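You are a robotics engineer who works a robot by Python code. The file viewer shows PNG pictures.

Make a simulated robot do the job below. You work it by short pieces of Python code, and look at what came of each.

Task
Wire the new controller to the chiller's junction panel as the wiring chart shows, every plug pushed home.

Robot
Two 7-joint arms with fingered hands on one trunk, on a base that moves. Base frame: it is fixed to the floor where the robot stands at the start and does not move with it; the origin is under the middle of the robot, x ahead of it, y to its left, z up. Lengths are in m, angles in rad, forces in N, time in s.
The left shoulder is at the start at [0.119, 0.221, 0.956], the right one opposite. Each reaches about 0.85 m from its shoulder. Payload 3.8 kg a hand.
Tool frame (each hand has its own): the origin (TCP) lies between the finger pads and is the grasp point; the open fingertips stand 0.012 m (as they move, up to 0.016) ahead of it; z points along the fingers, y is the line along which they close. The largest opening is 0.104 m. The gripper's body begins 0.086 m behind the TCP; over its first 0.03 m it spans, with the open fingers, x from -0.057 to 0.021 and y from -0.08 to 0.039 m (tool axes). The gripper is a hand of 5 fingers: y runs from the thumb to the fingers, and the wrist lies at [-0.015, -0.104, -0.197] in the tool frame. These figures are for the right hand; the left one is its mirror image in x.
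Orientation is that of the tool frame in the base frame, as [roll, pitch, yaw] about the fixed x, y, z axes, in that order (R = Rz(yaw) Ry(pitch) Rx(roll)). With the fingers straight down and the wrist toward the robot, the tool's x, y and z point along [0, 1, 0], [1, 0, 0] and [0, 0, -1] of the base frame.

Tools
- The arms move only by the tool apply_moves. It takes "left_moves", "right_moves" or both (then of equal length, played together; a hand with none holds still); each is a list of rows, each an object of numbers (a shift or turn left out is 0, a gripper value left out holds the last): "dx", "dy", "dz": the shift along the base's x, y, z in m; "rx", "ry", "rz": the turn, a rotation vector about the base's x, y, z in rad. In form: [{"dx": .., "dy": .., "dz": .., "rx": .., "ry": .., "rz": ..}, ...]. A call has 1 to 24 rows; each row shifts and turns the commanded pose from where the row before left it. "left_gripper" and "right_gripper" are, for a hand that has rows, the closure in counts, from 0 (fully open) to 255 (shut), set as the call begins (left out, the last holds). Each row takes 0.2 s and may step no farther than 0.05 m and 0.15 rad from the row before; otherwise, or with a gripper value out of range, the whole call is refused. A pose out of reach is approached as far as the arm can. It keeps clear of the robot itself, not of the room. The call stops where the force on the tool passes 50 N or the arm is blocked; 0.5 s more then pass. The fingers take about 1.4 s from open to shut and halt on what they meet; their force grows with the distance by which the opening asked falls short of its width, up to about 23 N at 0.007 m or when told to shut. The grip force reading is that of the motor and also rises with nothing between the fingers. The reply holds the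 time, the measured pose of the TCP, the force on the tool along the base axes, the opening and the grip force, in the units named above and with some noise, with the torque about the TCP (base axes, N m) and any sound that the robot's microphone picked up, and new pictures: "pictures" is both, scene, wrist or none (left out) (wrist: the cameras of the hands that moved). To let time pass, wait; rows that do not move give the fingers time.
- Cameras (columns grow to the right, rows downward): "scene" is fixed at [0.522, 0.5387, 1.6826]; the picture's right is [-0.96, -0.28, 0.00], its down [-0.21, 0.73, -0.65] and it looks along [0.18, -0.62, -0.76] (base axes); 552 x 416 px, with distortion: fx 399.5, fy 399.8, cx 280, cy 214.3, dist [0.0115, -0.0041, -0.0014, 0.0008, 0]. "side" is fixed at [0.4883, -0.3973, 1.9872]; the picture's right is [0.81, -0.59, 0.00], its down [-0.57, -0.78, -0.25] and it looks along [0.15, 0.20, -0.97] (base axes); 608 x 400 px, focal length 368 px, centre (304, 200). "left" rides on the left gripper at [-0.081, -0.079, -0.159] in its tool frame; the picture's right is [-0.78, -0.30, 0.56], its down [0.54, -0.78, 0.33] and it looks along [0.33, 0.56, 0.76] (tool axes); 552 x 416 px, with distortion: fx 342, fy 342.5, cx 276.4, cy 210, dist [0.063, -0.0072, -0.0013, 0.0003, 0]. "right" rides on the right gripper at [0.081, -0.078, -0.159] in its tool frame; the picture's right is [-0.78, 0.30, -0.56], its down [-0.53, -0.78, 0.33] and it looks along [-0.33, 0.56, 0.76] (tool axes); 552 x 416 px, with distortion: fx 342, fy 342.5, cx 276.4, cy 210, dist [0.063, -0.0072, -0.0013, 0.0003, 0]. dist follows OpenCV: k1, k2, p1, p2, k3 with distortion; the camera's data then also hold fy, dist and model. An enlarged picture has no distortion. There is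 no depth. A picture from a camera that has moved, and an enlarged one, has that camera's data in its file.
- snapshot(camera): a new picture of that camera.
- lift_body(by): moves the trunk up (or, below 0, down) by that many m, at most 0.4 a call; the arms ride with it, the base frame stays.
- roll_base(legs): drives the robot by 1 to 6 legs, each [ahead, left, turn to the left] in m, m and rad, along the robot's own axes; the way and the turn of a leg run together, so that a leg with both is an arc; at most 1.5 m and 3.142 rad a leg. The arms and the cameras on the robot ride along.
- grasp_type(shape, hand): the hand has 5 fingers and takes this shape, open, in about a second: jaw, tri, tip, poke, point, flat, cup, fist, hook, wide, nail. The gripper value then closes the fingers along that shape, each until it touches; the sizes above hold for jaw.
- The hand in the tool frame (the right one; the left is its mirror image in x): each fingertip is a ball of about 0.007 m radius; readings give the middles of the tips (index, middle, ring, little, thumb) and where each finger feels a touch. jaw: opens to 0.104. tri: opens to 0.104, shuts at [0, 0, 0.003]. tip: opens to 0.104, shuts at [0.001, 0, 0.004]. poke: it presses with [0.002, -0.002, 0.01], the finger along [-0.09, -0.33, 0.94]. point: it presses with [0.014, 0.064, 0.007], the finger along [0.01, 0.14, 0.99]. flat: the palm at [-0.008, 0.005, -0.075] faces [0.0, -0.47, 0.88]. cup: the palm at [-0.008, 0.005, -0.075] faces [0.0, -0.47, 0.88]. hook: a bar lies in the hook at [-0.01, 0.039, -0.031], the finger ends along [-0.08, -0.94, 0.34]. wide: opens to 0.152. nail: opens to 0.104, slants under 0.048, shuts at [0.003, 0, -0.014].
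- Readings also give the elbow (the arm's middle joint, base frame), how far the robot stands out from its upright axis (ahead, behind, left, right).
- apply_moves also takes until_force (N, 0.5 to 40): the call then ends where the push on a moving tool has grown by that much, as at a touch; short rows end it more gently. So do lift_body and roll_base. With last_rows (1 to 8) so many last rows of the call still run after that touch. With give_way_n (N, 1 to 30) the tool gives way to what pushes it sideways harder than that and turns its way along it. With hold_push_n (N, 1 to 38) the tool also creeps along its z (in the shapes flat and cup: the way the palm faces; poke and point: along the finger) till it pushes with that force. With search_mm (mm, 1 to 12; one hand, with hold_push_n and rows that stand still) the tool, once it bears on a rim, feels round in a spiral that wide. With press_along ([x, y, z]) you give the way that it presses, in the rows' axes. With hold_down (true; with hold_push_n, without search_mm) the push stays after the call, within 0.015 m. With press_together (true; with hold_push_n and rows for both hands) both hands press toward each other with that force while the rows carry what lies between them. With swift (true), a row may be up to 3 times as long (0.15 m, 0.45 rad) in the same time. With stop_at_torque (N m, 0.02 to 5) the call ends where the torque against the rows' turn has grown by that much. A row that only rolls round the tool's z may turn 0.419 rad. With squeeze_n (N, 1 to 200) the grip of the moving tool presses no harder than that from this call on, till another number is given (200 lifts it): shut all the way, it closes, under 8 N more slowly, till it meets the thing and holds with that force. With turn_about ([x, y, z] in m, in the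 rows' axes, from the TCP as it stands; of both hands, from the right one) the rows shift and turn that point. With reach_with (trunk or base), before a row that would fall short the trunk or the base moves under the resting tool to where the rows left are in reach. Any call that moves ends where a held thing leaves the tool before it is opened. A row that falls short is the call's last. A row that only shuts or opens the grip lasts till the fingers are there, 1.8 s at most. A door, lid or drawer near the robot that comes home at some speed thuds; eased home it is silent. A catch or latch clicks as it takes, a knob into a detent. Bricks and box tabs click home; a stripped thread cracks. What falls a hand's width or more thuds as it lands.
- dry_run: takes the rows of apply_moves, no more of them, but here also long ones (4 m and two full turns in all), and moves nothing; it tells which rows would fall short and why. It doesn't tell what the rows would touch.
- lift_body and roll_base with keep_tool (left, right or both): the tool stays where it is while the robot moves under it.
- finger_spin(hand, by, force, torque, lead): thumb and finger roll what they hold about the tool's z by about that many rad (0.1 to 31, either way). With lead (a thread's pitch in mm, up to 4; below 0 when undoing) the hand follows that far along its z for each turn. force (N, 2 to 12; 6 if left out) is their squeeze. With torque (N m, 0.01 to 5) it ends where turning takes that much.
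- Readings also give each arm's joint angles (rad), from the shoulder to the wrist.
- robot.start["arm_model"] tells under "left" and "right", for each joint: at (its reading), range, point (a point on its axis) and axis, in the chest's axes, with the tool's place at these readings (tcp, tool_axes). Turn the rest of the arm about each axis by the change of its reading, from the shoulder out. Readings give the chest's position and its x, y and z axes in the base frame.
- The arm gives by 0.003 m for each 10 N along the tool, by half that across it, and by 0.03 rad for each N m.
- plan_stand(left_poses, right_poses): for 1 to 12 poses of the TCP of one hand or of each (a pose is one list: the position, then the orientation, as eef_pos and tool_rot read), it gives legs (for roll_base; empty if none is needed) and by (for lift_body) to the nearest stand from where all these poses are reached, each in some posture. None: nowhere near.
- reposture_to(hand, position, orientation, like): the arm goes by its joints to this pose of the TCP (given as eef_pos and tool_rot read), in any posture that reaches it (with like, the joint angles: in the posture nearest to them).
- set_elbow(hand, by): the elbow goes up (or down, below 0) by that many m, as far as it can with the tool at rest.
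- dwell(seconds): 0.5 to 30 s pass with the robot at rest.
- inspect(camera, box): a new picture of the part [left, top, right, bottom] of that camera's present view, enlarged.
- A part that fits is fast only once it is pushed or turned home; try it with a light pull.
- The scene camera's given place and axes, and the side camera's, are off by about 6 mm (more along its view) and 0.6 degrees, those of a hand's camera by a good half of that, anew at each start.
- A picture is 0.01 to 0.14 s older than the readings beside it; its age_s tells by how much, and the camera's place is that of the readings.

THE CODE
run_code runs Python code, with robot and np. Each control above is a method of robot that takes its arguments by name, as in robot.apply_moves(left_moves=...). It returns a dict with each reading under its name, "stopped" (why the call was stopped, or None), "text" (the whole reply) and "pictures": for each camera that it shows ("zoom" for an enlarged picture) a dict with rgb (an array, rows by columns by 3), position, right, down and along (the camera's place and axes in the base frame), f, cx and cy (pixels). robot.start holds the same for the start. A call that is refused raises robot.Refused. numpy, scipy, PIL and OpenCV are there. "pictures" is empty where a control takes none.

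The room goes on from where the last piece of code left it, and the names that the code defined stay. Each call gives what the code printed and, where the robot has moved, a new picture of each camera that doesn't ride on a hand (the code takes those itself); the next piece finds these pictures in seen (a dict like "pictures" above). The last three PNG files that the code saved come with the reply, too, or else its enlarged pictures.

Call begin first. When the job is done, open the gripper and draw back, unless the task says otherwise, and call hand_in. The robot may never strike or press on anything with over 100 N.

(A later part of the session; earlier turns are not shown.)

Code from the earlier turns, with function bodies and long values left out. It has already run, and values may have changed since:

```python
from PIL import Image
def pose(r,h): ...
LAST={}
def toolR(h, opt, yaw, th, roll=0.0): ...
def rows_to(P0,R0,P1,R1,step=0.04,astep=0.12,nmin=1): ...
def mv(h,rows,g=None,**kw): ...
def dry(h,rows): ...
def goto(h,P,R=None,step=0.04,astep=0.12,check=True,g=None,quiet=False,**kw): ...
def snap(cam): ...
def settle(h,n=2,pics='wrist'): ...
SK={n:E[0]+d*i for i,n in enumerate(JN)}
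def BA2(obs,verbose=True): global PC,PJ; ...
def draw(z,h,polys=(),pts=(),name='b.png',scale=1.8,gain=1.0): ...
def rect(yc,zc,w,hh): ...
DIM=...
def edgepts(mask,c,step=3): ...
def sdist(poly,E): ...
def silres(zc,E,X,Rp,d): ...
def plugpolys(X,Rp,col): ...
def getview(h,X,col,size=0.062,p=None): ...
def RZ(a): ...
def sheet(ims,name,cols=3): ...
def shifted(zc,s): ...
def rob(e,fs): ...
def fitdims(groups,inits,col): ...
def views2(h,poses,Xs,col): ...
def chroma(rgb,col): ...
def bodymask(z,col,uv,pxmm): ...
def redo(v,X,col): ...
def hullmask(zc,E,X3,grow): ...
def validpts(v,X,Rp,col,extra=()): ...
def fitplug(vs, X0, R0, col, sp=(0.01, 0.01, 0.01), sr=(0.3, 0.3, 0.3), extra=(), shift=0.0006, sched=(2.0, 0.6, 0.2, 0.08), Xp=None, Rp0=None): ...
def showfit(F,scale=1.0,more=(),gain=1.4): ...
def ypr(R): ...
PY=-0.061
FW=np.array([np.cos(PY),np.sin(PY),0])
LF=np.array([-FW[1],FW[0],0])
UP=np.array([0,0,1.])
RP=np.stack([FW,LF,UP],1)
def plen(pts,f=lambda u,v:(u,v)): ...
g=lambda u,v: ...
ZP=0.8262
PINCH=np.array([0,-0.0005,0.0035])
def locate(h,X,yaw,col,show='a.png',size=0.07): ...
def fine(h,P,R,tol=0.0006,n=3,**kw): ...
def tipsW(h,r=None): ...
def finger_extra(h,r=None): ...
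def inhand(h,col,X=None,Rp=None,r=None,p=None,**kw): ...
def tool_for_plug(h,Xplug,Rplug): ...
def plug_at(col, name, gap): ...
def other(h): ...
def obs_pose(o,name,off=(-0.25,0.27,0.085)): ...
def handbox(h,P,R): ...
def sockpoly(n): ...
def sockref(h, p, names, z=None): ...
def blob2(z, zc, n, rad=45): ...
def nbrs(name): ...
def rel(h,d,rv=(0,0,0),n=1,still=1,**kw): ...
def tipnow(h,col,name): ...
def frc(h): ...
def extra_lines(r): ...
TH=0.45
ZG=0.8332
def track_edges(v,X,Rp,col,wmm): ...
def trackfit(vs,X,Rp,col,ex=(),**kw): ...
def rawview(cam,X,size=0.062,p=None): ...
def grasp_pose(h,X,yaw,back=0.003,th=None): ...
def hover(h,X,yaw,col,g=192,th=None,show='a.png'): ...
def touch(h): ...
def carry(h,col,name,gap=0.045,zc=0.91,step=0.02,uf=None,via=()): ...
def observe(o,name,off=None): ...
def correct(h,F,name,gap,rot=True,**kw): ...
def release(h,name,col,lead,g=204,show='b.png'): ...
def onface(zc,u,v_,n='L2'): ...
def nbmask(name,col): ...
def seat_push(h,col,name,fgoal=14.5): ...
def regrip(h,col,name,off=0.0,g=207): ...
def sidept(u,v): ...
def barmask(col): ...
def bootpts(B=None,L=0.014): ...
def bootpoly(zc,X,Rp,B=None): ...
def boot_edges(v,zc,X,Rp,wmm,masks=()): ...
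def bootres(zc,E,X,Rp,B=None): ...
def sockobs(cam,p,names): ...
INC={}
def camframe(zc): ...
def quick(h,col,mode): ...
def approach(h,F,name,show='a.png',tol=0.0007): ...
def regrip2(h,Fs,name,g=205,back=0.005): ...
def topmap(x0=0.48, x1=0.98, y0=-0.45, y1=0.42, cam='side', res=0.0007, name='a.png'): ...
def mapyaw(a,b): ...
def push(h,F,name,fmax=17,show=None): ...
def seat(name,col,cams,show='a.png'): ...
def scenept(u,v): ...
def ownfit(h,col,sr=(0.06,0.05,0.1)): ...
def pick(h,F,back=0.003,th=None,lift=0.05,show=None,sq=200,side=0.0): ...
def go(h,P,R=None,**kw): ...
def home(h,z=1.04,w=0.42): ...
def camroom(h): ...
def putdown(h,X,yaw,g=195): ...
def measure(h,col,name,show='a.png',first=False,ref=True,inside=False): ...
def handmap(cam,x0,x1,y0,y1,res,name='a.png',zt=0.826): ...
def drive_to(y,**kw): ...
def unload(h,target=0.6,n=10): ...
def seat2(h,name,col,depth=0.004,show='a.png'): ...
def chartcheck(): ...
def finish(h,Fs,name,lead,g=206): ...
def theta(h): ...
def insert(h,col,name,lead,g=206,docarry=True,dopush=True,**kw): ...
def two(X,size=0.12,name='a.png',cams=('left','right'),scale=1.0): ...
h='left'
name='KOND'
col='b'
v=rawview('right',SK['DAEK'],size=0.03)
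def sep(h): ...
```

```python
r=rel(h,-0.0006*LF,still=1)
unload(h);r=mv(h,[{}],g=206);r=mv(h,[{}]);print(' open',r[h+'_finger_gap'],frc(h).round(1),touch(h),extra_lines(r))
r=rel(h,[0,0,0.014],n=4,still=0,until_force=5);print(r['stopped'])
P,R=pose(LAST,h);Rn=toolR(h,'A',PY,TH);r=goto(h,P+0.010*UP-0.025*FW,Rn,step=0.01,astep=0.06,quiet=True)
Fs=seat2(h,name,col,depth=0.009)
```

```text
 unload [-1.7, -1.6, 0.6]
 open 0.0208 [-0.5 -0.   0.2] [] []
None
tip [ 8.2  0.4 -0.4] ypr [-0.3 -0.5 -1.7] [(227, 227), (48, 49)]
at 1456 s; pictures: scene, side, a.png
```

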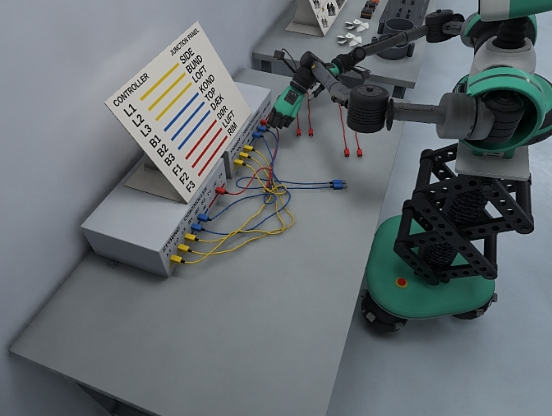

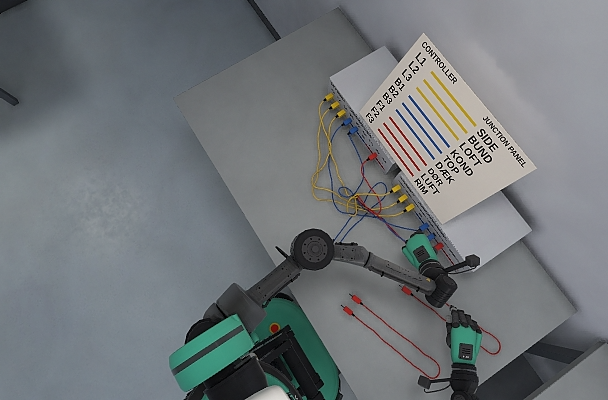

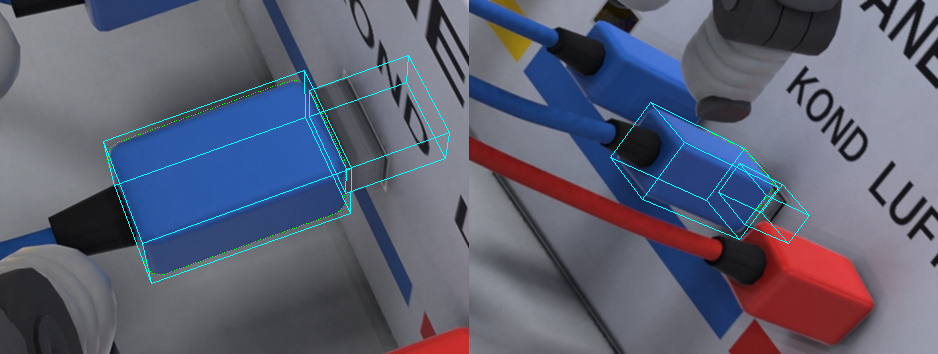

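```python
regrip2(h,Fs,name,g=206);INC.pop(h,None)
mv(h,[{},{}],g=255,squeeze_n=200);print(sep(h),LAST[h+'_finger_force'],frc(h).round(1),touch(h))
F=measure(h,col,name,first=True,inside=True,show='a.png')
if np.abs(F['ang'][:2]).max()<0.04 and np.abs(frc(h)[1:]).max()<3:
    ok=push(h,F,name,fmax=17)
    if ok: release(h,name,col,'BB',g=206)
    else: measure(h,col,name,first=True,inside=True,show='b.png')
```

```text
regrip err [ 0.1 -0.3  1.4] [ 0.7 -1.6  1.3] ['left_touch: [[0.0021, 0.0293, -0.0086], -, -, -, -]']
   [ 0.3 -0.4 -1. ] ['left_touch: [[0.0004, 0.0298, -0.0041], -, -, -, [-0.0008, -0.0304, -0.0045]]']
 closed 0.01 10.9 [-1.6  0.5  0. ] ['left_touch: [[-0.0011, 0.0076, 0.0039], -, -, -, [-0.0004, -0.0089, 0.0031]]']
[-0.2 22.7  1.2] 23.2 [-1.3 -0.2 -0.2] ['left_touch: [[-0.0008, 0.0072, 0.0042], -, -, -, [0.0002, -0.0075, 0.0032]]']
  tip [ 8.8 -0.6  0.4] ypr [-4.1 -2.3 -1.2] [(55, 59), (10, 10), (106, 106)] inh [-7.1 -0.7  5.1] 0 0
at 1464 s; pictures: scene, side, a.png
```

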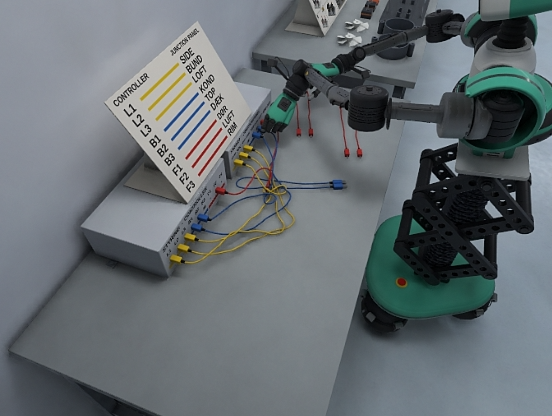

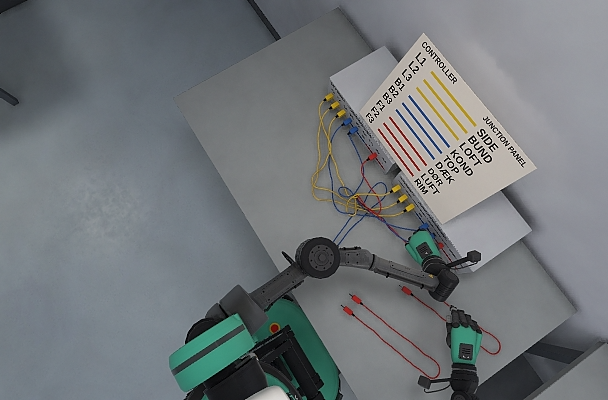

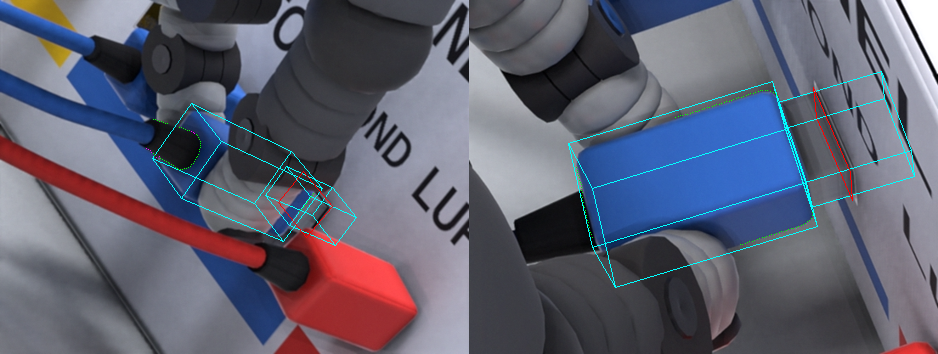

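```python
r=rel(h,RP@np.array([0,-0.0010,0.0006]),[0,0,0.025],n=2,still=2);print(frc(h).round(1))
F=measure(h,col,name,first=True,inside=True,show=None)
if np.abs(F['ang'][:2]).max()>0.03:
    correct(h,F,name,-F['tip'][0],rot=True);print(frc(h).round(1));F=measure(h,col,name,first=True,inside=True,show='a.png')
if np.abs(F['ang'][:2]).max()<0.04 and np.abs(frc(h)[1:]).max()<3:
    ok=push(h,F,name,fmax=17)
    if ok: release(h,name,col,'BB',g=206)
    else: measure(h,col,name,first=True,inside=True,show='b.png')
```

```text
[-3.   1.5 -0.4]
  tip [ 8.5 -0.3  0.2] ypr [-2.2 -1.1 -0.4] [(55, 59), (9, 9), (79, 79)] inh [-7.1 -0.9  5.7] 0 0
[-2.3  1.   0.2]
  tip [ 7.8  0.1 -0.1] ypr [ 1.1  0.7 -1.1] [(55, 58), (0, 0), (75, 75)] inh [-5.1 -0.9  5.2] 0 0
  tip [ 8.5  0.2 -0.1] ypr [0.7 0.9 0.3] [(54, 59), (0, 1), (81, 81)] inh [-4.6  0.8  5.5] 0 0
push 9.1:7 | 9.1:8 | 9.9:11 | 13.2:10 ['heard: snap'] | 13.6:12 | 13.9:13 | 15.1:14 | 15.1:16 grip 0.008 23.0
 unload [-11.4, -7.1, -3.5, -1.0, 1.1]
 open 0.0191 [1.3 1.9 2. ] ['left_touch: [-, -, -, -, [0.0021, -0.0285, -0.0061]]'] []
seat KOND off (fwd,left,up) mm [-1.42 -0.7  -0.05] ang [ 0.3  0.5 -1. ] [(220, 229)]
at 1484 s; pictures: scene, side, a.png, b.png
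```

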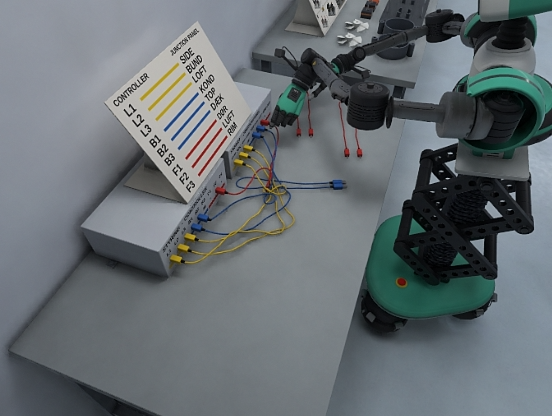

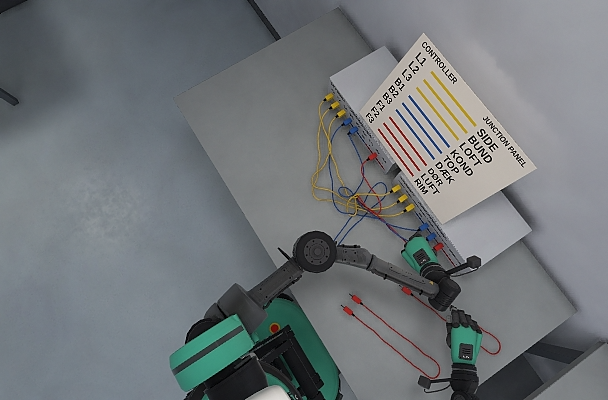

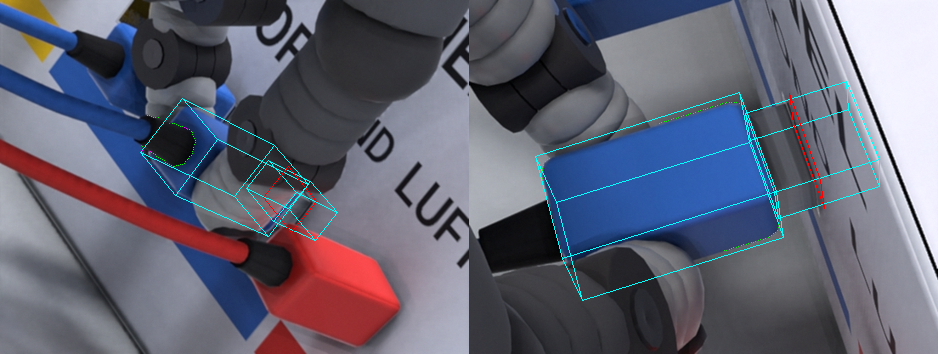

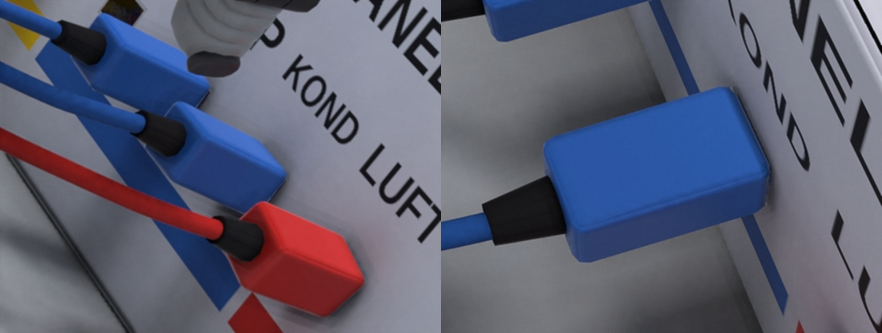

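```python
print(DIM)
def seats(cam,items,show='a.png',size=0.03):
    p=snap(cam);ims=[]
    for n,c in items:
        X=plug_at(c,n,-DIM[c]['Lp']);v=rawview(cam,X,p=p);F=trackfit([v],X,RP,c,sp=(0.003,0.0007,0.0005),sr=(0.2,0.03,0.05))
        print(n,(RP.T@(F['X']-X)*1000).round(2),np.degrees(ypr(RP.T@F['R'])).round(1),F['inl'])
        z=rawview(cam,SK[n]-0.004*FW,size=size,p=p)['z'];ims.append(Image.fromarray(np.clip(np.asarray(z['rgb'])*1.4,0,255).astype('uint8')).resize((414,312)))
    if show: sheet(ims,show)
    print('cam',RP.T@(np.array(p['position'])-SK[items[len(items)//2][0]]))
seats('left',[('TOP','b'),('KOND','b'),('LUFT','r')])
```

```text
{'y': {'L': 0.028, 'W': 0.0149, 'H': 0.0144, 'r': 0.002, 'Lp': 0.0095, 'rp': 0.00275}, 'r': {'L': 0.028, 'W': 0.0149, 'H': 0.0144, 'r': 0.002, 'Lp': 0.0135, 'rp': 0.00175}, 'b': {'L': 0.028, 'W': 0.0149, 'H': 0.0144, 'r': 0.002, 'Lp': 0.014, 'wp': 0.012, 'hp': 0.008}}
TOP [-1.86 -0.33 -0.24] [-0.7 -0.5  4.2] [(200, 211)]
KOND [-1.41 -0.69 -0.09] [ 0.3  0.5 -0.8] [(224, 229)]
LUFT [-1.44 -0.78 -0.13] [ 0.2 -0.9  8.8] [(216, 229)]
cam [-0.0474 -0.082   0.2136]
at 1484 s; pictures: a.png
```

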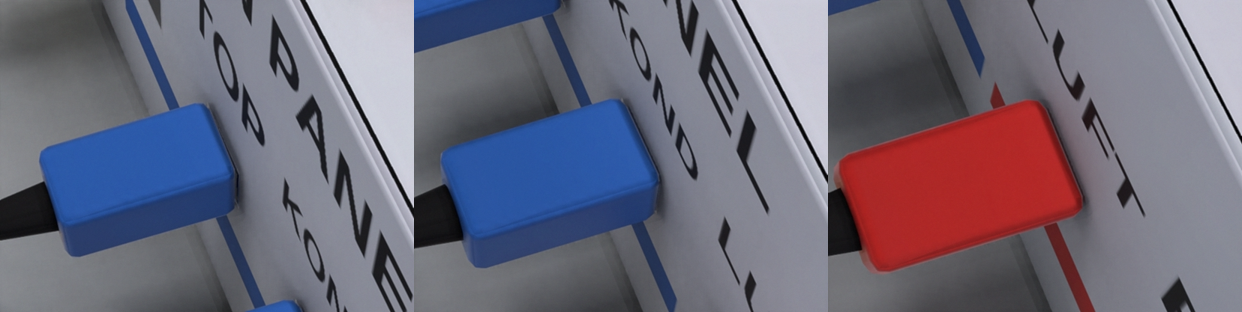

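```python
home('right');home('left',z=1.02,w=0.30)
drive_to(-0.36)
topmap(0.48,0.98,-0.70,0.10,res=0.0008,name='a.png')
print(pose(LAST,'left')[0],pose(LAST,'right')[0])
```

```text
base [0.2155, -0.3672, -0.059] None []
[ 0.674  -0.0611  1.0191] [ 0.6697 -0.5725  1.041 ]
at 1494 s; pictures: scene, side, a.png
```

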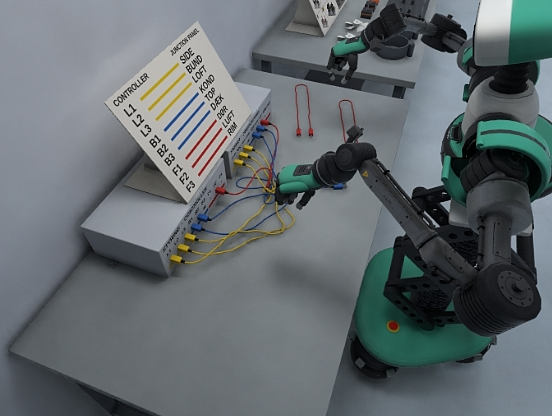

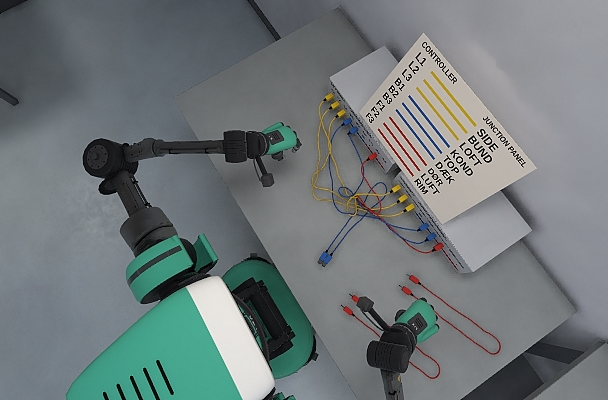

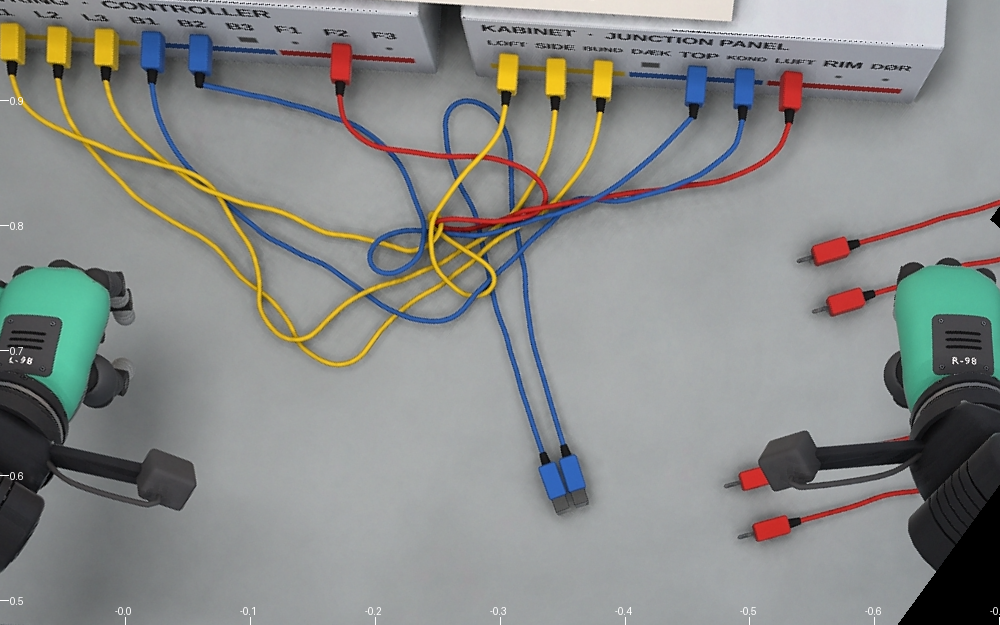

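```python
h='left'
X1=MAP(552,481);X2=MAP(572,472);print(X1,X2)
yaw=np.radians(-165);mv(h,[{}],g=215)
P,R=grasp_pose(h,X1,yaw);Ph=P+[0,0,0.05]-0.03*np.array([np.cos(yaw),np.sin(yaw),0])
P0,R0=pose(LAST,h);print(dry(h,rows_to(P0,R0,Ph+[0,0,0.05],R,0.04,0.12)))
goto(h,Ph+[0,0,0.06],R);goto(h,Ph,R,step=0.02)
r=settle(h)
handmap('left',0.56,0.68,-0.40,-0.29,0.0002,'a.png')
```

```text
[ 0.5952 -0.3416] [ 0.6024 -0.3576]
every row is in reach
left fingertips at the last pose, as now bent (base frame): [[0.628, -0.341, 0.933], [0.656, -0.321, 0.974], [0.673, -0.314, 0.974], [0.685, -0.309, 0.974], [0.625, -0.325, 0.933]]
t=1497.9 left pos=[0.6272, -0.3337, 0.9439] rot=[3.141, 0.455, 0.259] F=[0.8, 0.0, 0.1] gap=0.0154 ff=0.1 stop=None 
   err 0.0017 0.0056 q [1.735, 0.909, -1.646, 1.841, 2.21, -1.04, -0.37] elbow [0.4928, 0.0518, 1.1349]
t=1499.2 left pos=[0.6309, -0.3324, 0.8814] rot=[3.139, 0.447, 0.261] F=[0.3, -0.8, 0.3] gap=0.0154 ff=0.1 stop=None 
   err 0.003 0.0038 q [1.648, 0.894, -1.705, 1.81, 2.166, -0.951, -0.456] elbow [0.4952, 0.0465, 1.1112]
at 1500 s; pictures: scene, side, a.png
```

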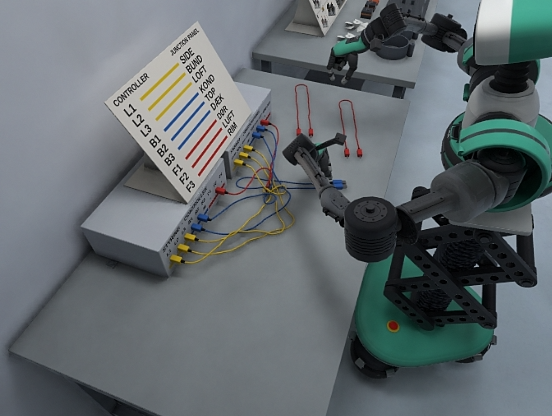

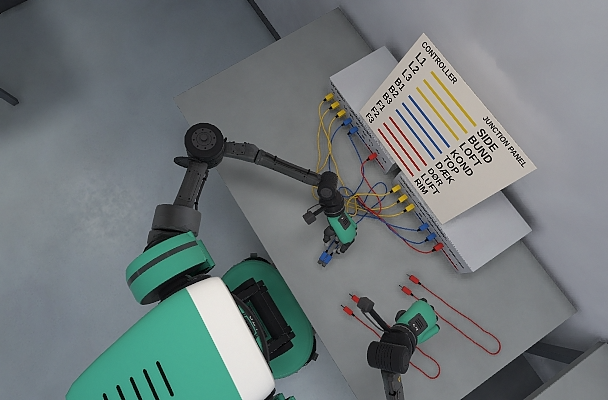

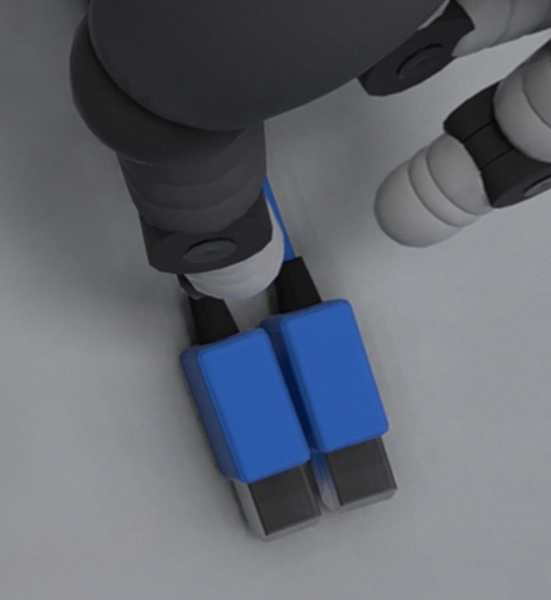

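```python
yaw=np.radians(-160);f=np.array([np.cos(yaw),np.sin(yaw),0]);l=np.cross(UP,f)
B1e=np.array([0.621,-0.331,ZP]);B2e=np.array([0.628,-0.348,ZP])
R=toolR(h,'A',yaw,TH);t=np.array(LAST[h+'_fingertips']);print(t[[0,4]],PINCH,ZG)
mid=(B1e+B2e)/2-0.006*f
P=mid-R@t[0];P[2]=ZG+0.001
goto(h,P+[0,0,0.018],R,step=0.012,quiet=True);print(fine(h,P+[0,0,0.018],R,n=2))
r=goto(h,P,R,step=0.004,until_force=3,quiet=True);r=mv(h,[{},{}]);print((pose(LAST,h)[0]-P)*1000,frc(h),touch(h))
v=rawview('left',[0.612,-0.343,0.826],size=0.09);Image.fromarray(np.clip(np.asarray(v['z']['rgb'])*1.3,0,255).astype('uint8')).save('a.png')
```

```text
[[-0.0015  0.0144  0.0036]
 [-0.0008 -0.0167  0.0027]] [ 0.     -0.0005  0.0035] 0.8332
[ 0.0013 -0.001  -0.0005]
[-0.5537  1.8188  0.4   ] [-0.1996 -0.0122  0.5   ] []
at 1504 s; pictures: scene, side, a.png
```

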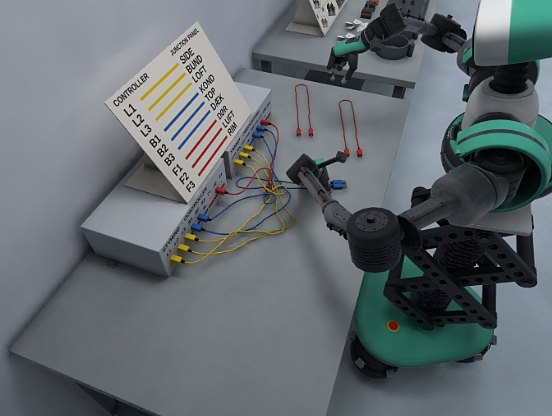

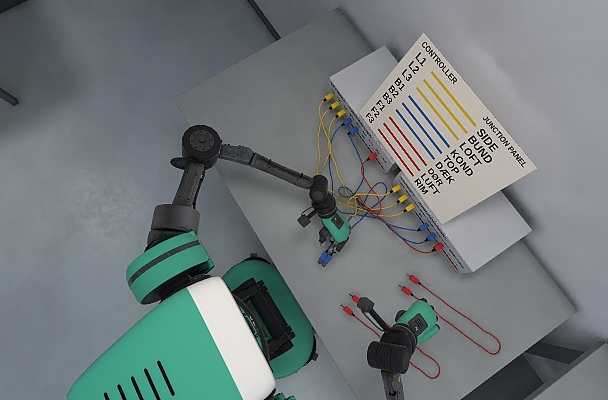

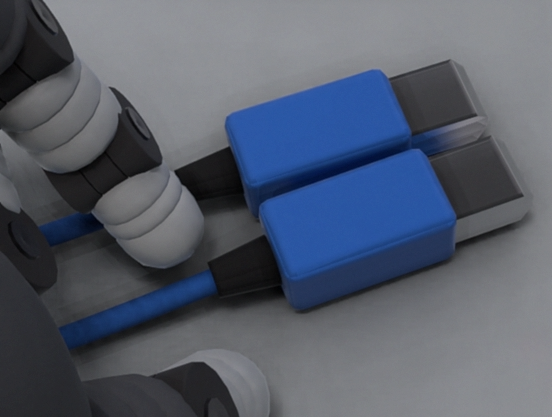

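```python
r=rel(h,-0.002*l+0.010*f-0.0012*UP,n=4,still=2,until_force=3);print(frc(h),touch(h))
r=mv(h,[{}],g=255,squeeze_n=6);r=mv(h,[{},{}]);print(r[h+'_finger_gap'],r[h+'_finger_force'],frc(h),touch(h))
v=rawview('left',[0.612,-0.343,0.826],size=0.09);im1=Image.fromarray(np.clip(np.asarray(v['z']['rgb'])*1.3,0,255).astype('uint8'))
r=rel(h,0.001*UP-0.055*l,n=11,still=1);print(r['stopped'],r[h+'_finger_gap'],frc(h),touch(h))
v=rawview('left',pose(LAST,h)[0]+0.02*f,size=0.09);im2=Image.fromarray(np.clip(np.asarray(v['z']['rgb'])*1.3,0,255).astype('uint8'))
sheet([im1,im2],'a.png')
```

```text
[ 0.3055 -0.0815 -0.7   ] []
0.0 5.1 [ 1.1284 -0.432   2.5   ] ['left_touch: [[-0.0014, 0.0036, 0.0075], -, -, -, [0.0001, -0.0029, 0.0066]]']
None 0.0 [ 0.8107 -0.1509  1.7   ] []
at 1510 s; pictures: scene, side, a.png
```

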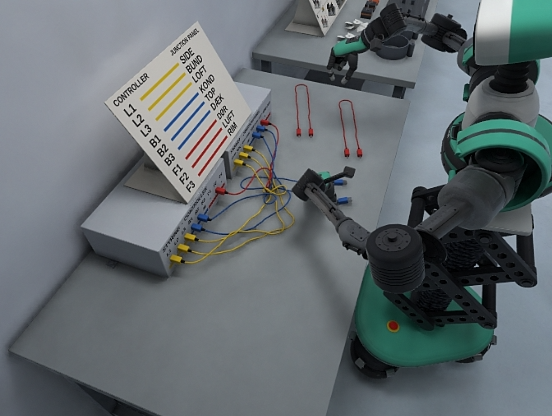

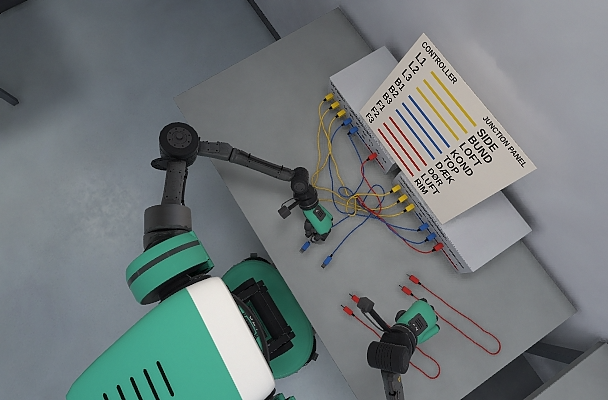

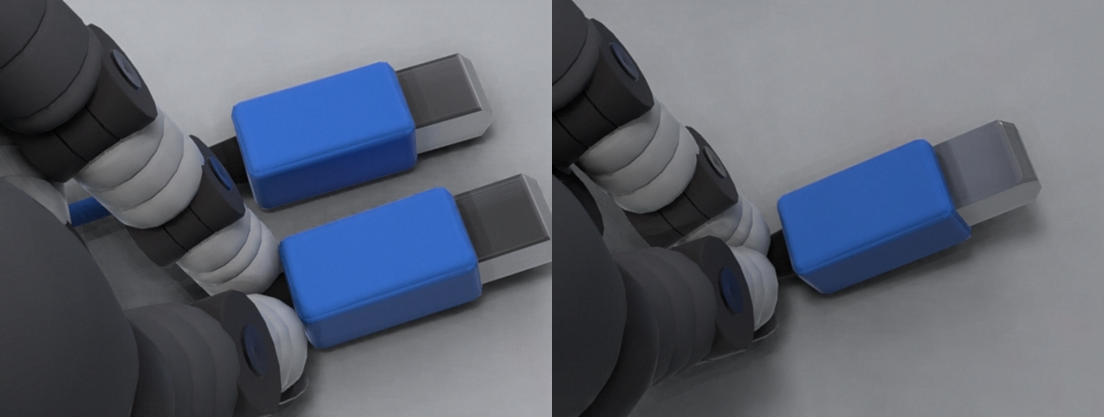

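```python
Xg=pose(LAST,h)[0]+0.024*f
r=mv(h,[{}],g=200,squeeze_n=200);r=rel(h,[0,0,0.012],n=3,still=0);r=rel(h,[0,0,0.025],n=2)
F=hover(h,Xg,yaw,'b')
```

```text
plug [ 0.5712 -0.276   0.8258] ypr [ 3.1392 -0.0014  0.0103] [(162, 162)]
at 1515 s; pictures: scene, side, a.png
```

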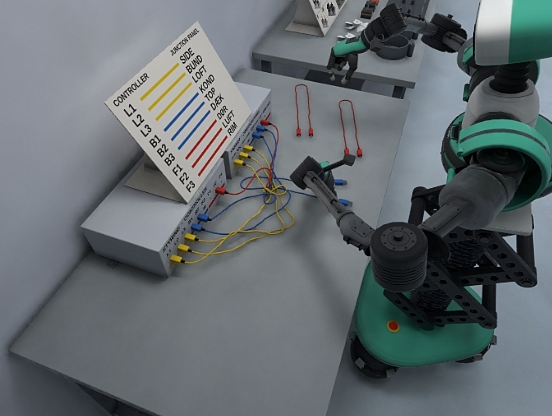

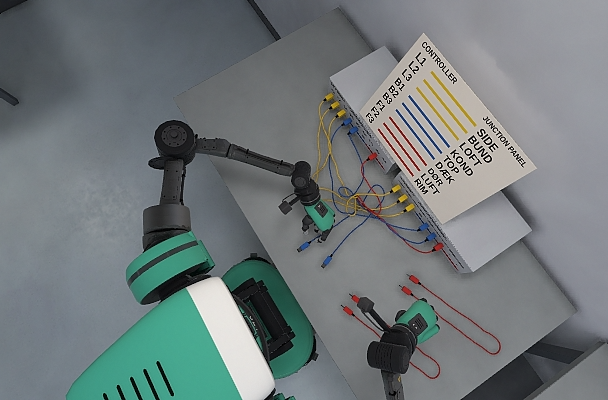

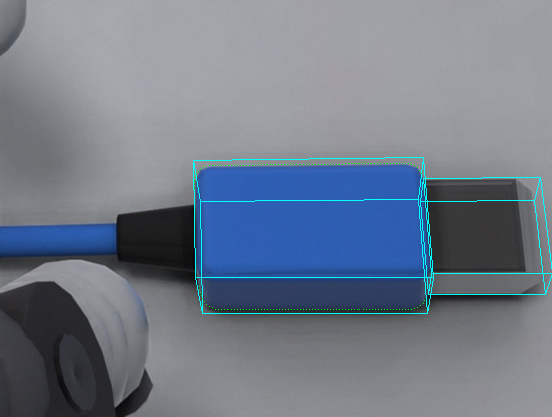

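```python
P0,R0=pose(LAST,h)
for y,yw in[(-0.10,160),(-0.10,140),(0.03,160),(0.03,140),(0.03,125),(0.08,140)]:
    P,R=grasp_pose(h,[0.60,y],np.radians(yw));print(y,yw,dry(h,rows_to(P0,R0,P+[0,0,0.005],R,0.04,0.12))[:230])
```

```text
-0.1 160 every row is in reach
left fingertips at the last pose, as now bent (base frame): [[0.595, -0.12, 0.835], [0.631, -0.108, 0.878], [0.649, -0.112, 0.877], [0.662, -0.115, 0.878], [0.61, -0.082, 0.835]]
-0.1 140 every row is in reach
left fingertips at the last pose, as now bent (base frame): [[0.589, -0.117, 0.834], [0.626, -0.118, 0.878], [0.642, -0.128, 0.877], [0.653, -0.135, 0.878], [0.616, -0.087, 0.835]]
0.03 160 every row is in reach
left fingertips at the last pose, as now bent (base frame): [[0.595, 0.011, 0.835], [0.631, 0.022, 0.878], [0.649, 0.019, 0.877], [0.662, 0.015, 0.879], [0.61, 0.048, 0.835]]
0.03 140 every row is in reach
left fingertips at the last pose, as now bent (base frame): [[0.589, 0.013, 0.834], [0.626, 0.011, 0.878], [0.642, 0.002, 0.877], [0.653, -0.006, 0.878], [0.616, 0.043, 0.835]]
0.03 125 every row is in reach
left fingertips at the last pose, as now bent (base frame): [[0.585, 0.017, 0.834], [0.621, 0.005, 0.878], [0.634, -0.008, 0.876], [0.642, -0.018, 0.878], [0.618, 0.039, 0.835]]
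0.08 140 every row is in reach
left fingertips at the last pose, as now bent (base frame): [[0.589, 0.063, 0.834], [0.626, 0.062, 0.878], [0.642, 0.052, 0.877], [0.653, 0.045, 0.878], [0.616, 0.093, 0.835]]
at 1515 s; pictures: scene, side
```

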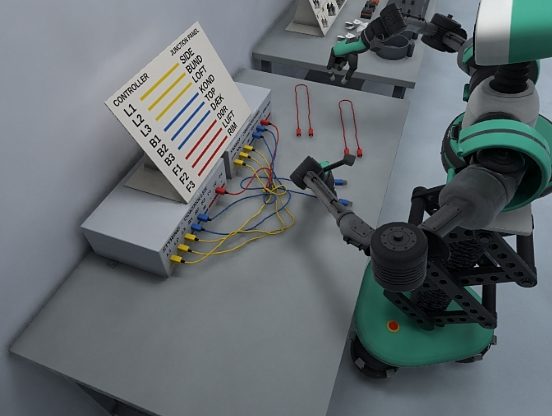

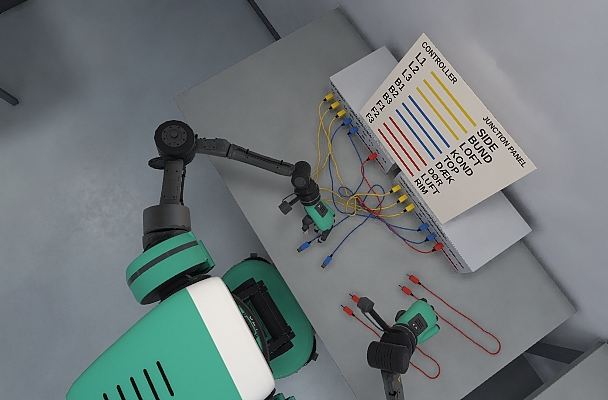

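```python
F=hover(h,F['X'],np.pi,'b',show=None)
F2=pick(h,F,back=0.005,lift=0.016)
for X,yw in[((0.548,-0.22),160),((0.545,-0.12),135)]:
    P,R=tool_for_plug(h,[X[0],X[1],ZP+0.008],RZ(np.radians(yw)));r=go(h,P,R,step=0.012,astep=0.08);print(frc(h).round(1),sep(h),touch(h))
topmap(0.48,0.98,-0.60,0.20,res=0.0008,name='a.png')
```

```text
plug [ 0.5703 -0.2765  0.8265] ypr [ 3.1401  0.0039 -0.0047] [(180, 189)]
 down err [ 0.5 -0.6 -0.6] -> [ 1.   0.7 -0.4] [0.5, 0.0, 1.9] ['left_touch: [-, -, -, -, [0.0059, -0.0238, 0.012]]']
 in hand [-2.7  0.2  7.4] [178.3   1.4   1.1] [(114, 119)] grip 0.0087 10.0
[ 0.3 -0.2 -0.5] [-0.6 24.2  0.8] ['left_touch: [[-0.0013, 0.0059, 0.004], -, -, -, [-0.0012, -0.0094, 0.0032]]']
[0.4 0.1 0.1] [-0.6 24.2  0.8] ['left_touch: [[-0.001, 0.006, 0.0043], -, -, -, [-0.0006, -0.0088, 0.0026]]']
at 1530 s; pictures: scene, side, a.png
```

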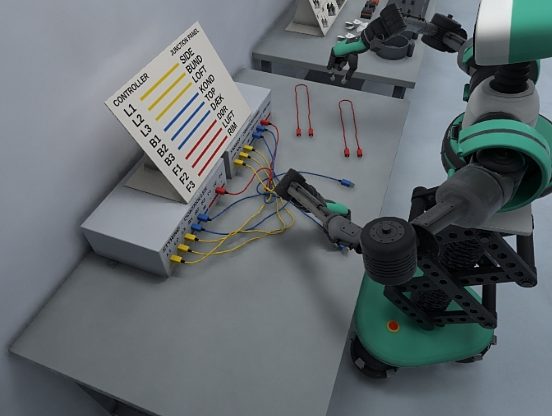

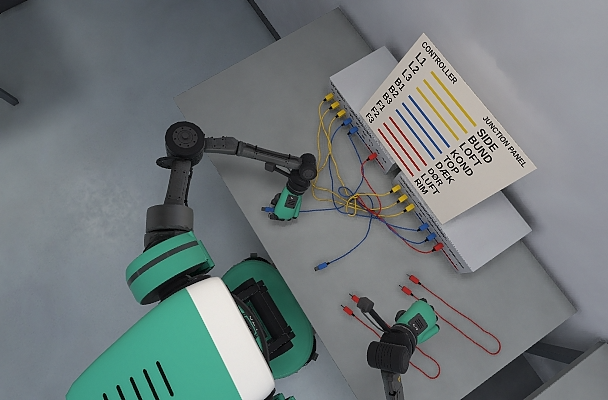

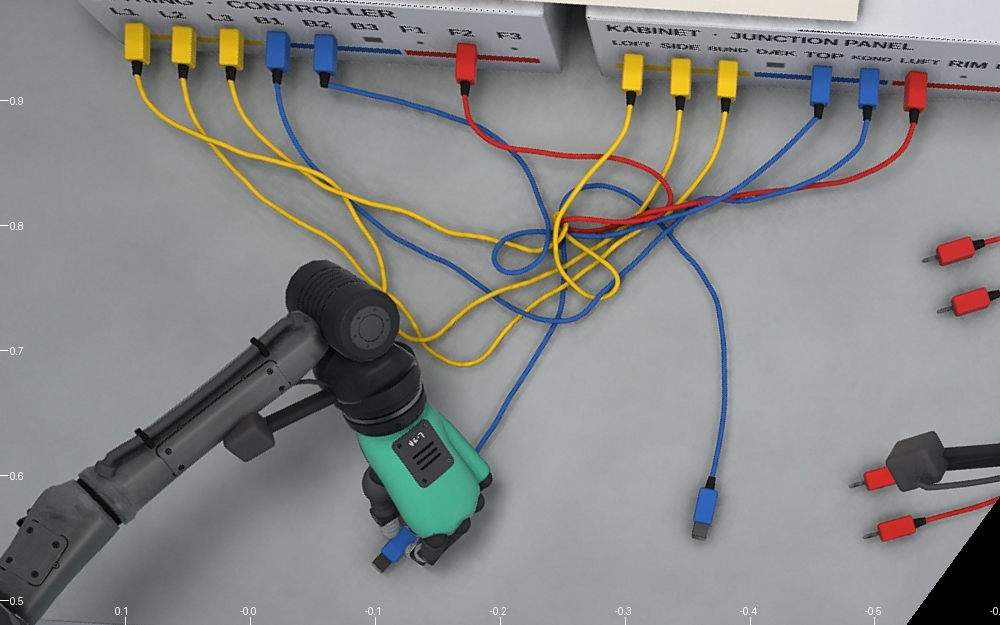

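```python
for X,yw in[((0.55,-0.02),122),((0.56,0.07),112)]:
    P,R=tool_for_plug(h,[X[0],X[1],ZP+0.008],RZ(np.radians(yw)));r=go(h,P,R,step=0.012,astep=0.08);print(frc(h).round(1),sep(h),touch(h))
topmap(0.45,0.98,-0.60,0.20,res=0.0008,name='a.png')
```

```text
[ 1.   0.3 -0.4] [-1.2 23.9  0.8] ['left_touch: [[-0.001, 0.0063, 0.0038], -, -, -, [-0.0008, -0.0093, 0.0026]]']
[ 0.4 -0.7 -0.4] [-1.2 23.9  0.8] ['left_touch: [[-0.001, 0.0064, 0.0039], -, -, -, [-0.0017, -0.0089, 0.0024]]']
at 1535 s; pictures: scene, side, a.png
```

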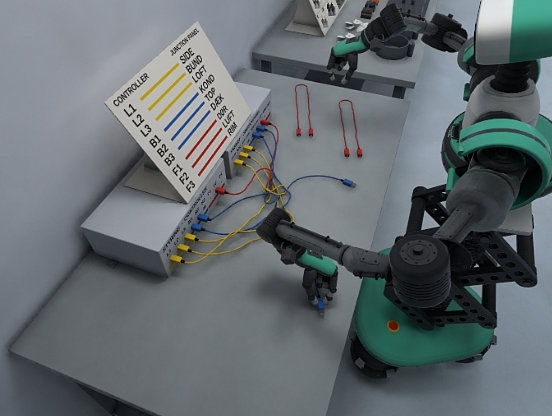

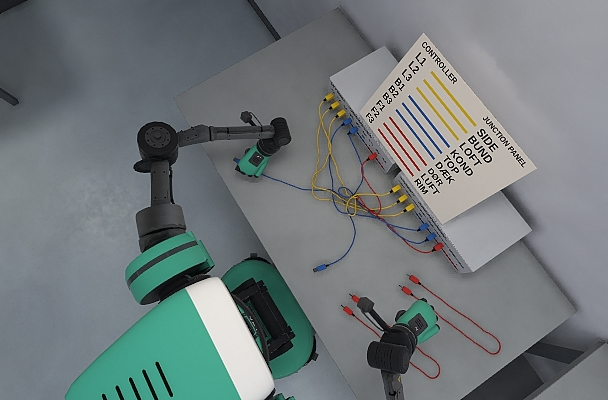

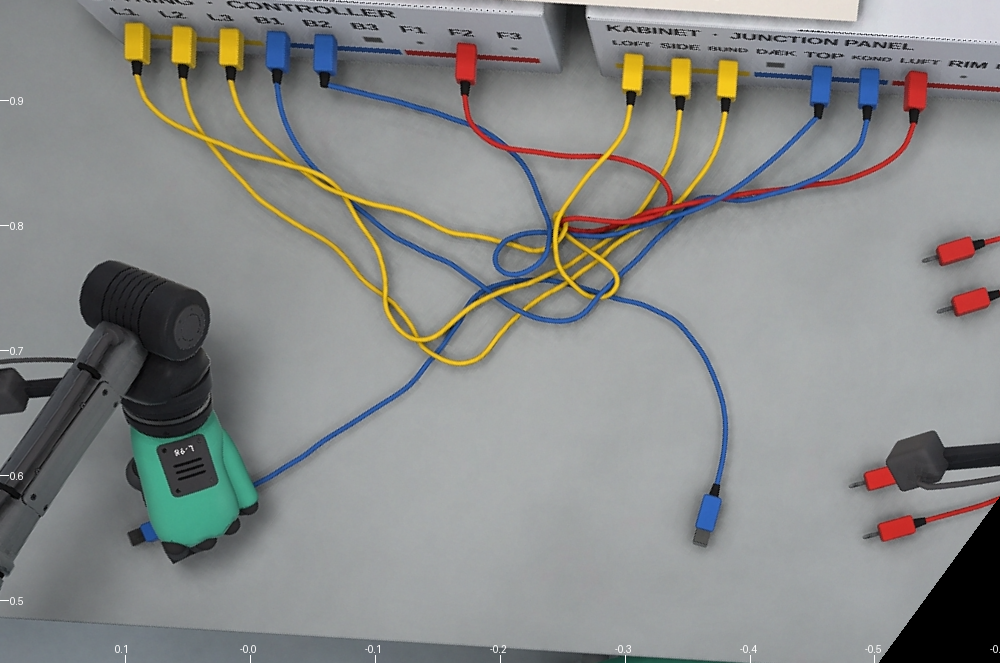

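```python
P,R=tool_for_plug(h,[0.56,0.18,ZP+0.008],RZ(np.radians(106)));r=go(h,P,R,step=0.012,astep=0.08);print(frc(h).round(1),sep(h),touch(h))
topmap(0.45,0.98,-0.50,0.30,res=0.0008,name='a.png')
```

```text
[-0.2 -0.2  0.5] [-1.5 23.8  1.2] ['left_touch: [[-0.0011, 0.0059, 0.0038], -, -, -, [-0.0002, -0.0089, 0.0025]]']
at 1537 s; pictures: scene, side, a.png
```

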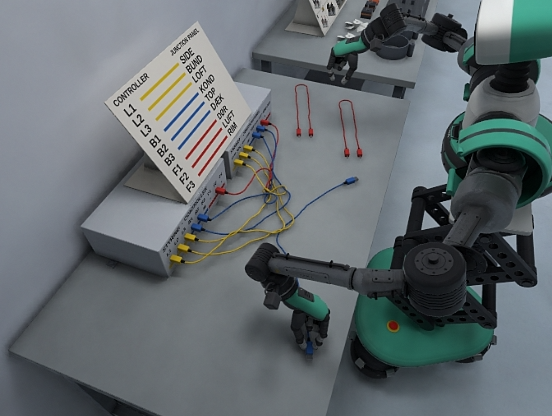

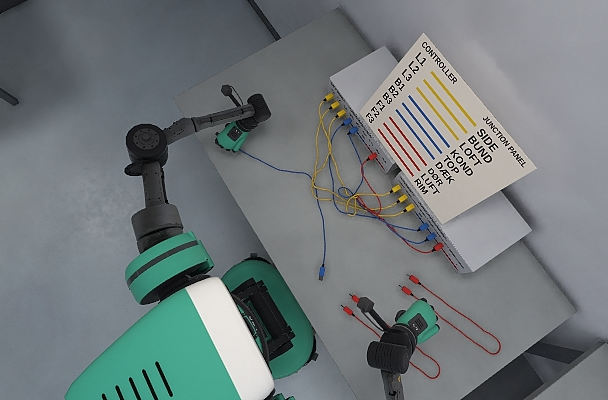

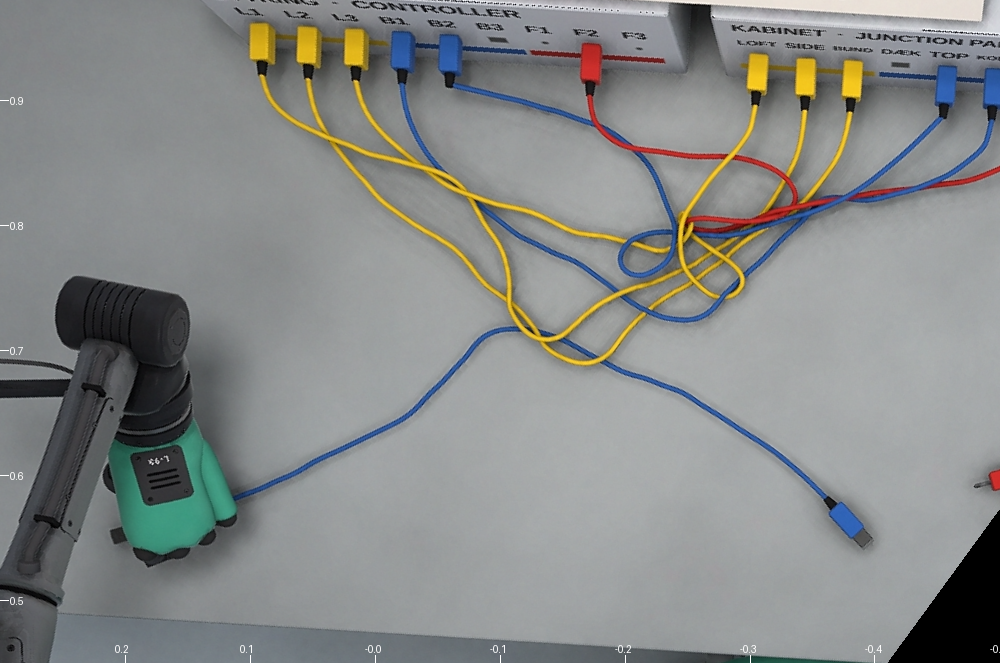

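```python
P0,R0=pose(LAST,h)
for yw in (95,100,106):
    P,R=tool_for_plug(h,[0.665,0.17,ZP+0.008],RZ(np.radians(yw)));t=dry(h,rows_to(P0,R0,P,R,0.02,0.08));print(yw,t[:100])
    if t.startswith('every'): break
go(h,P,R,step=0.012,astep=0.08)
F2=ownfit(h,'b',sr=(0.1,0.12,0.12))
putdown(h,[0.665,0.17],np.radians(yw))
F=locate(h,[0.665,0.17],np.radians(yw),'b')
```

```text
95 every row is in reach
left fingertips at the last pose, as now bent (base frame): [[0.655, 0.167, 0.
 in hand [-2.1 -1.6  8.1] [95.9  0.3 -4.4] [(116, 119)] grip 0.0091 10.5
plug [0.6643 0.1714 0.8263] ypr [ 1.2869 -0.0007 -0.0044] [(48, 98)]
at 1549 s; pictures: scene, side, a.png
```

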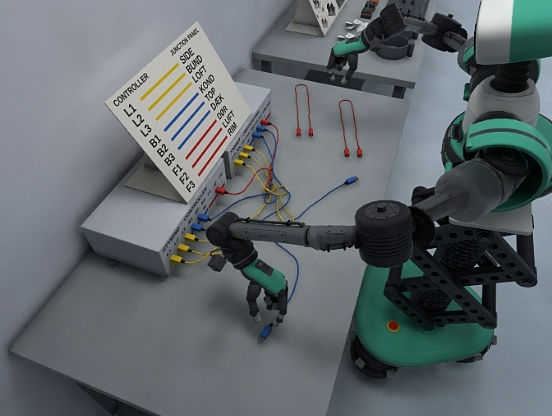

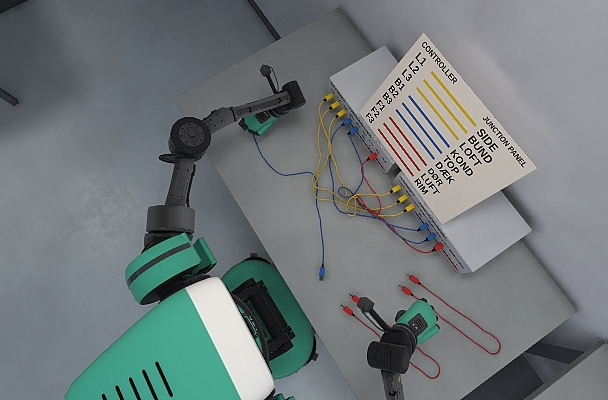

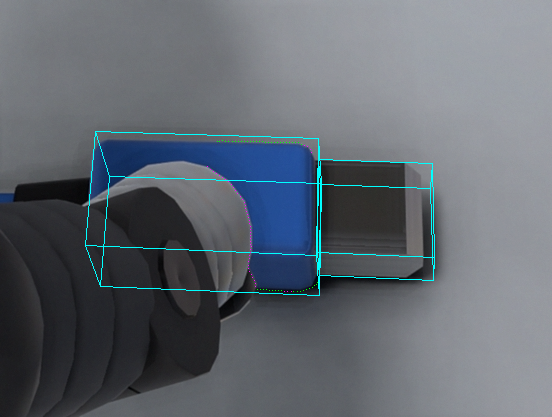

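```python
Fp=F
P0,R0=pose(LAST,'left')
goto('left',[0.64,0.12,0.97],R0,quiet=True);goto('left',[0.64,0.04,1.0],toolR('left','A',np.radians(185),0.35),quiet=True)
home('left',z=1.04,w=0.40)
drive_to(0.20)
print(pose(LAST,'left')[0],pose(LAST,'right')[0])
F=hover('right',Fp['X'],ypr(Fp['R'])[0],'b')
```

```text
Traceback (most recent call last):
  File "code141", line 3, in <module>
    goto('left',[0.64,0.12,0.97],R0,quiet=True);goto('left',[0.64,0.04,1.0],toolR('left','A',np.radians(185),0.35),quiet=True)
    ~~~~^^^^^^^^^^^^^^^^^^^^^^^^^^^^^^^^^^^^^^^
  File "code10", line 16, in goto
    if not t.startswith('every row is in reach'): raise RuntimeError('dry: '+t)
                                                  ^^^^^^^^^^^^^^^^^^^^^^^^^^^^^
RuntimeError: dry: left hand would fall short: row 3 (row 3: joint 3, 6 at its end (1 is at the shoulder); short by 0.024 m and 0.0 rad; another posture of the arm reaches the last pose; with reach_with the robot looks for a place from which the rows are in reach)
left fingertips at the last pose, as now bent (base frame): [[0.62, 0.12, 0.967], [0.647, 0.091, 1.006], [0.653, 0.073, 1.006], [0.655, 0.061, 1.006], [0.661, 0.124, 0.966]]
at 1549 s; pictures: scene, side
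```

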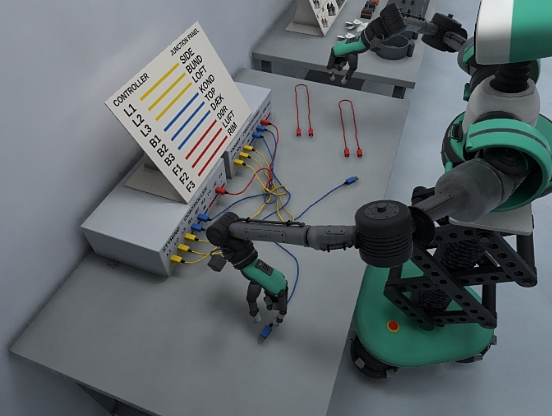

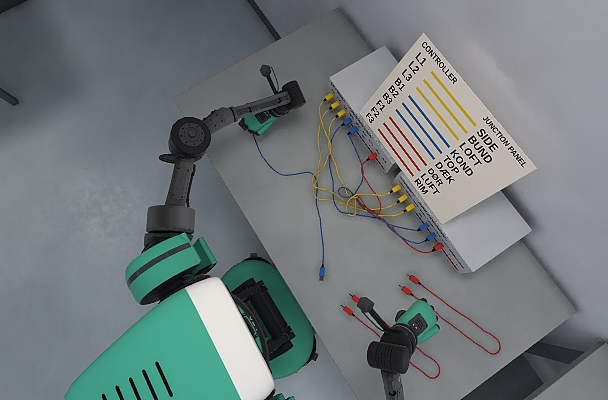

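```python
goto('left',[0.64,0.16,0.90],toolR('left','A',np.radians(135),0.4),quiet=True);goto('left',[0.64,0.08,0.98],toolR('left','A',np.radians(200),0.35),quiet=True)
home('left',z=1.04,w=0.40)
drive_to(0.20)
print(pose(LAST,'left')[0],pose(LAST,'right')[0])
F=hover('right',Fp['X'],ypr(Fp['R'])[0],'b')
```

```text
base [0.2379, 0.1964, -0.063] None []
[0.6931 0.5912 1.0422] [ 0.6992 -0.016   1.0393]
plug [0.6647 0.1715 0.8266] ypr [1.2942 0.0055 0.0099] [(190, 190)]
at 1564 s; pictures: scene, side, a.png
```

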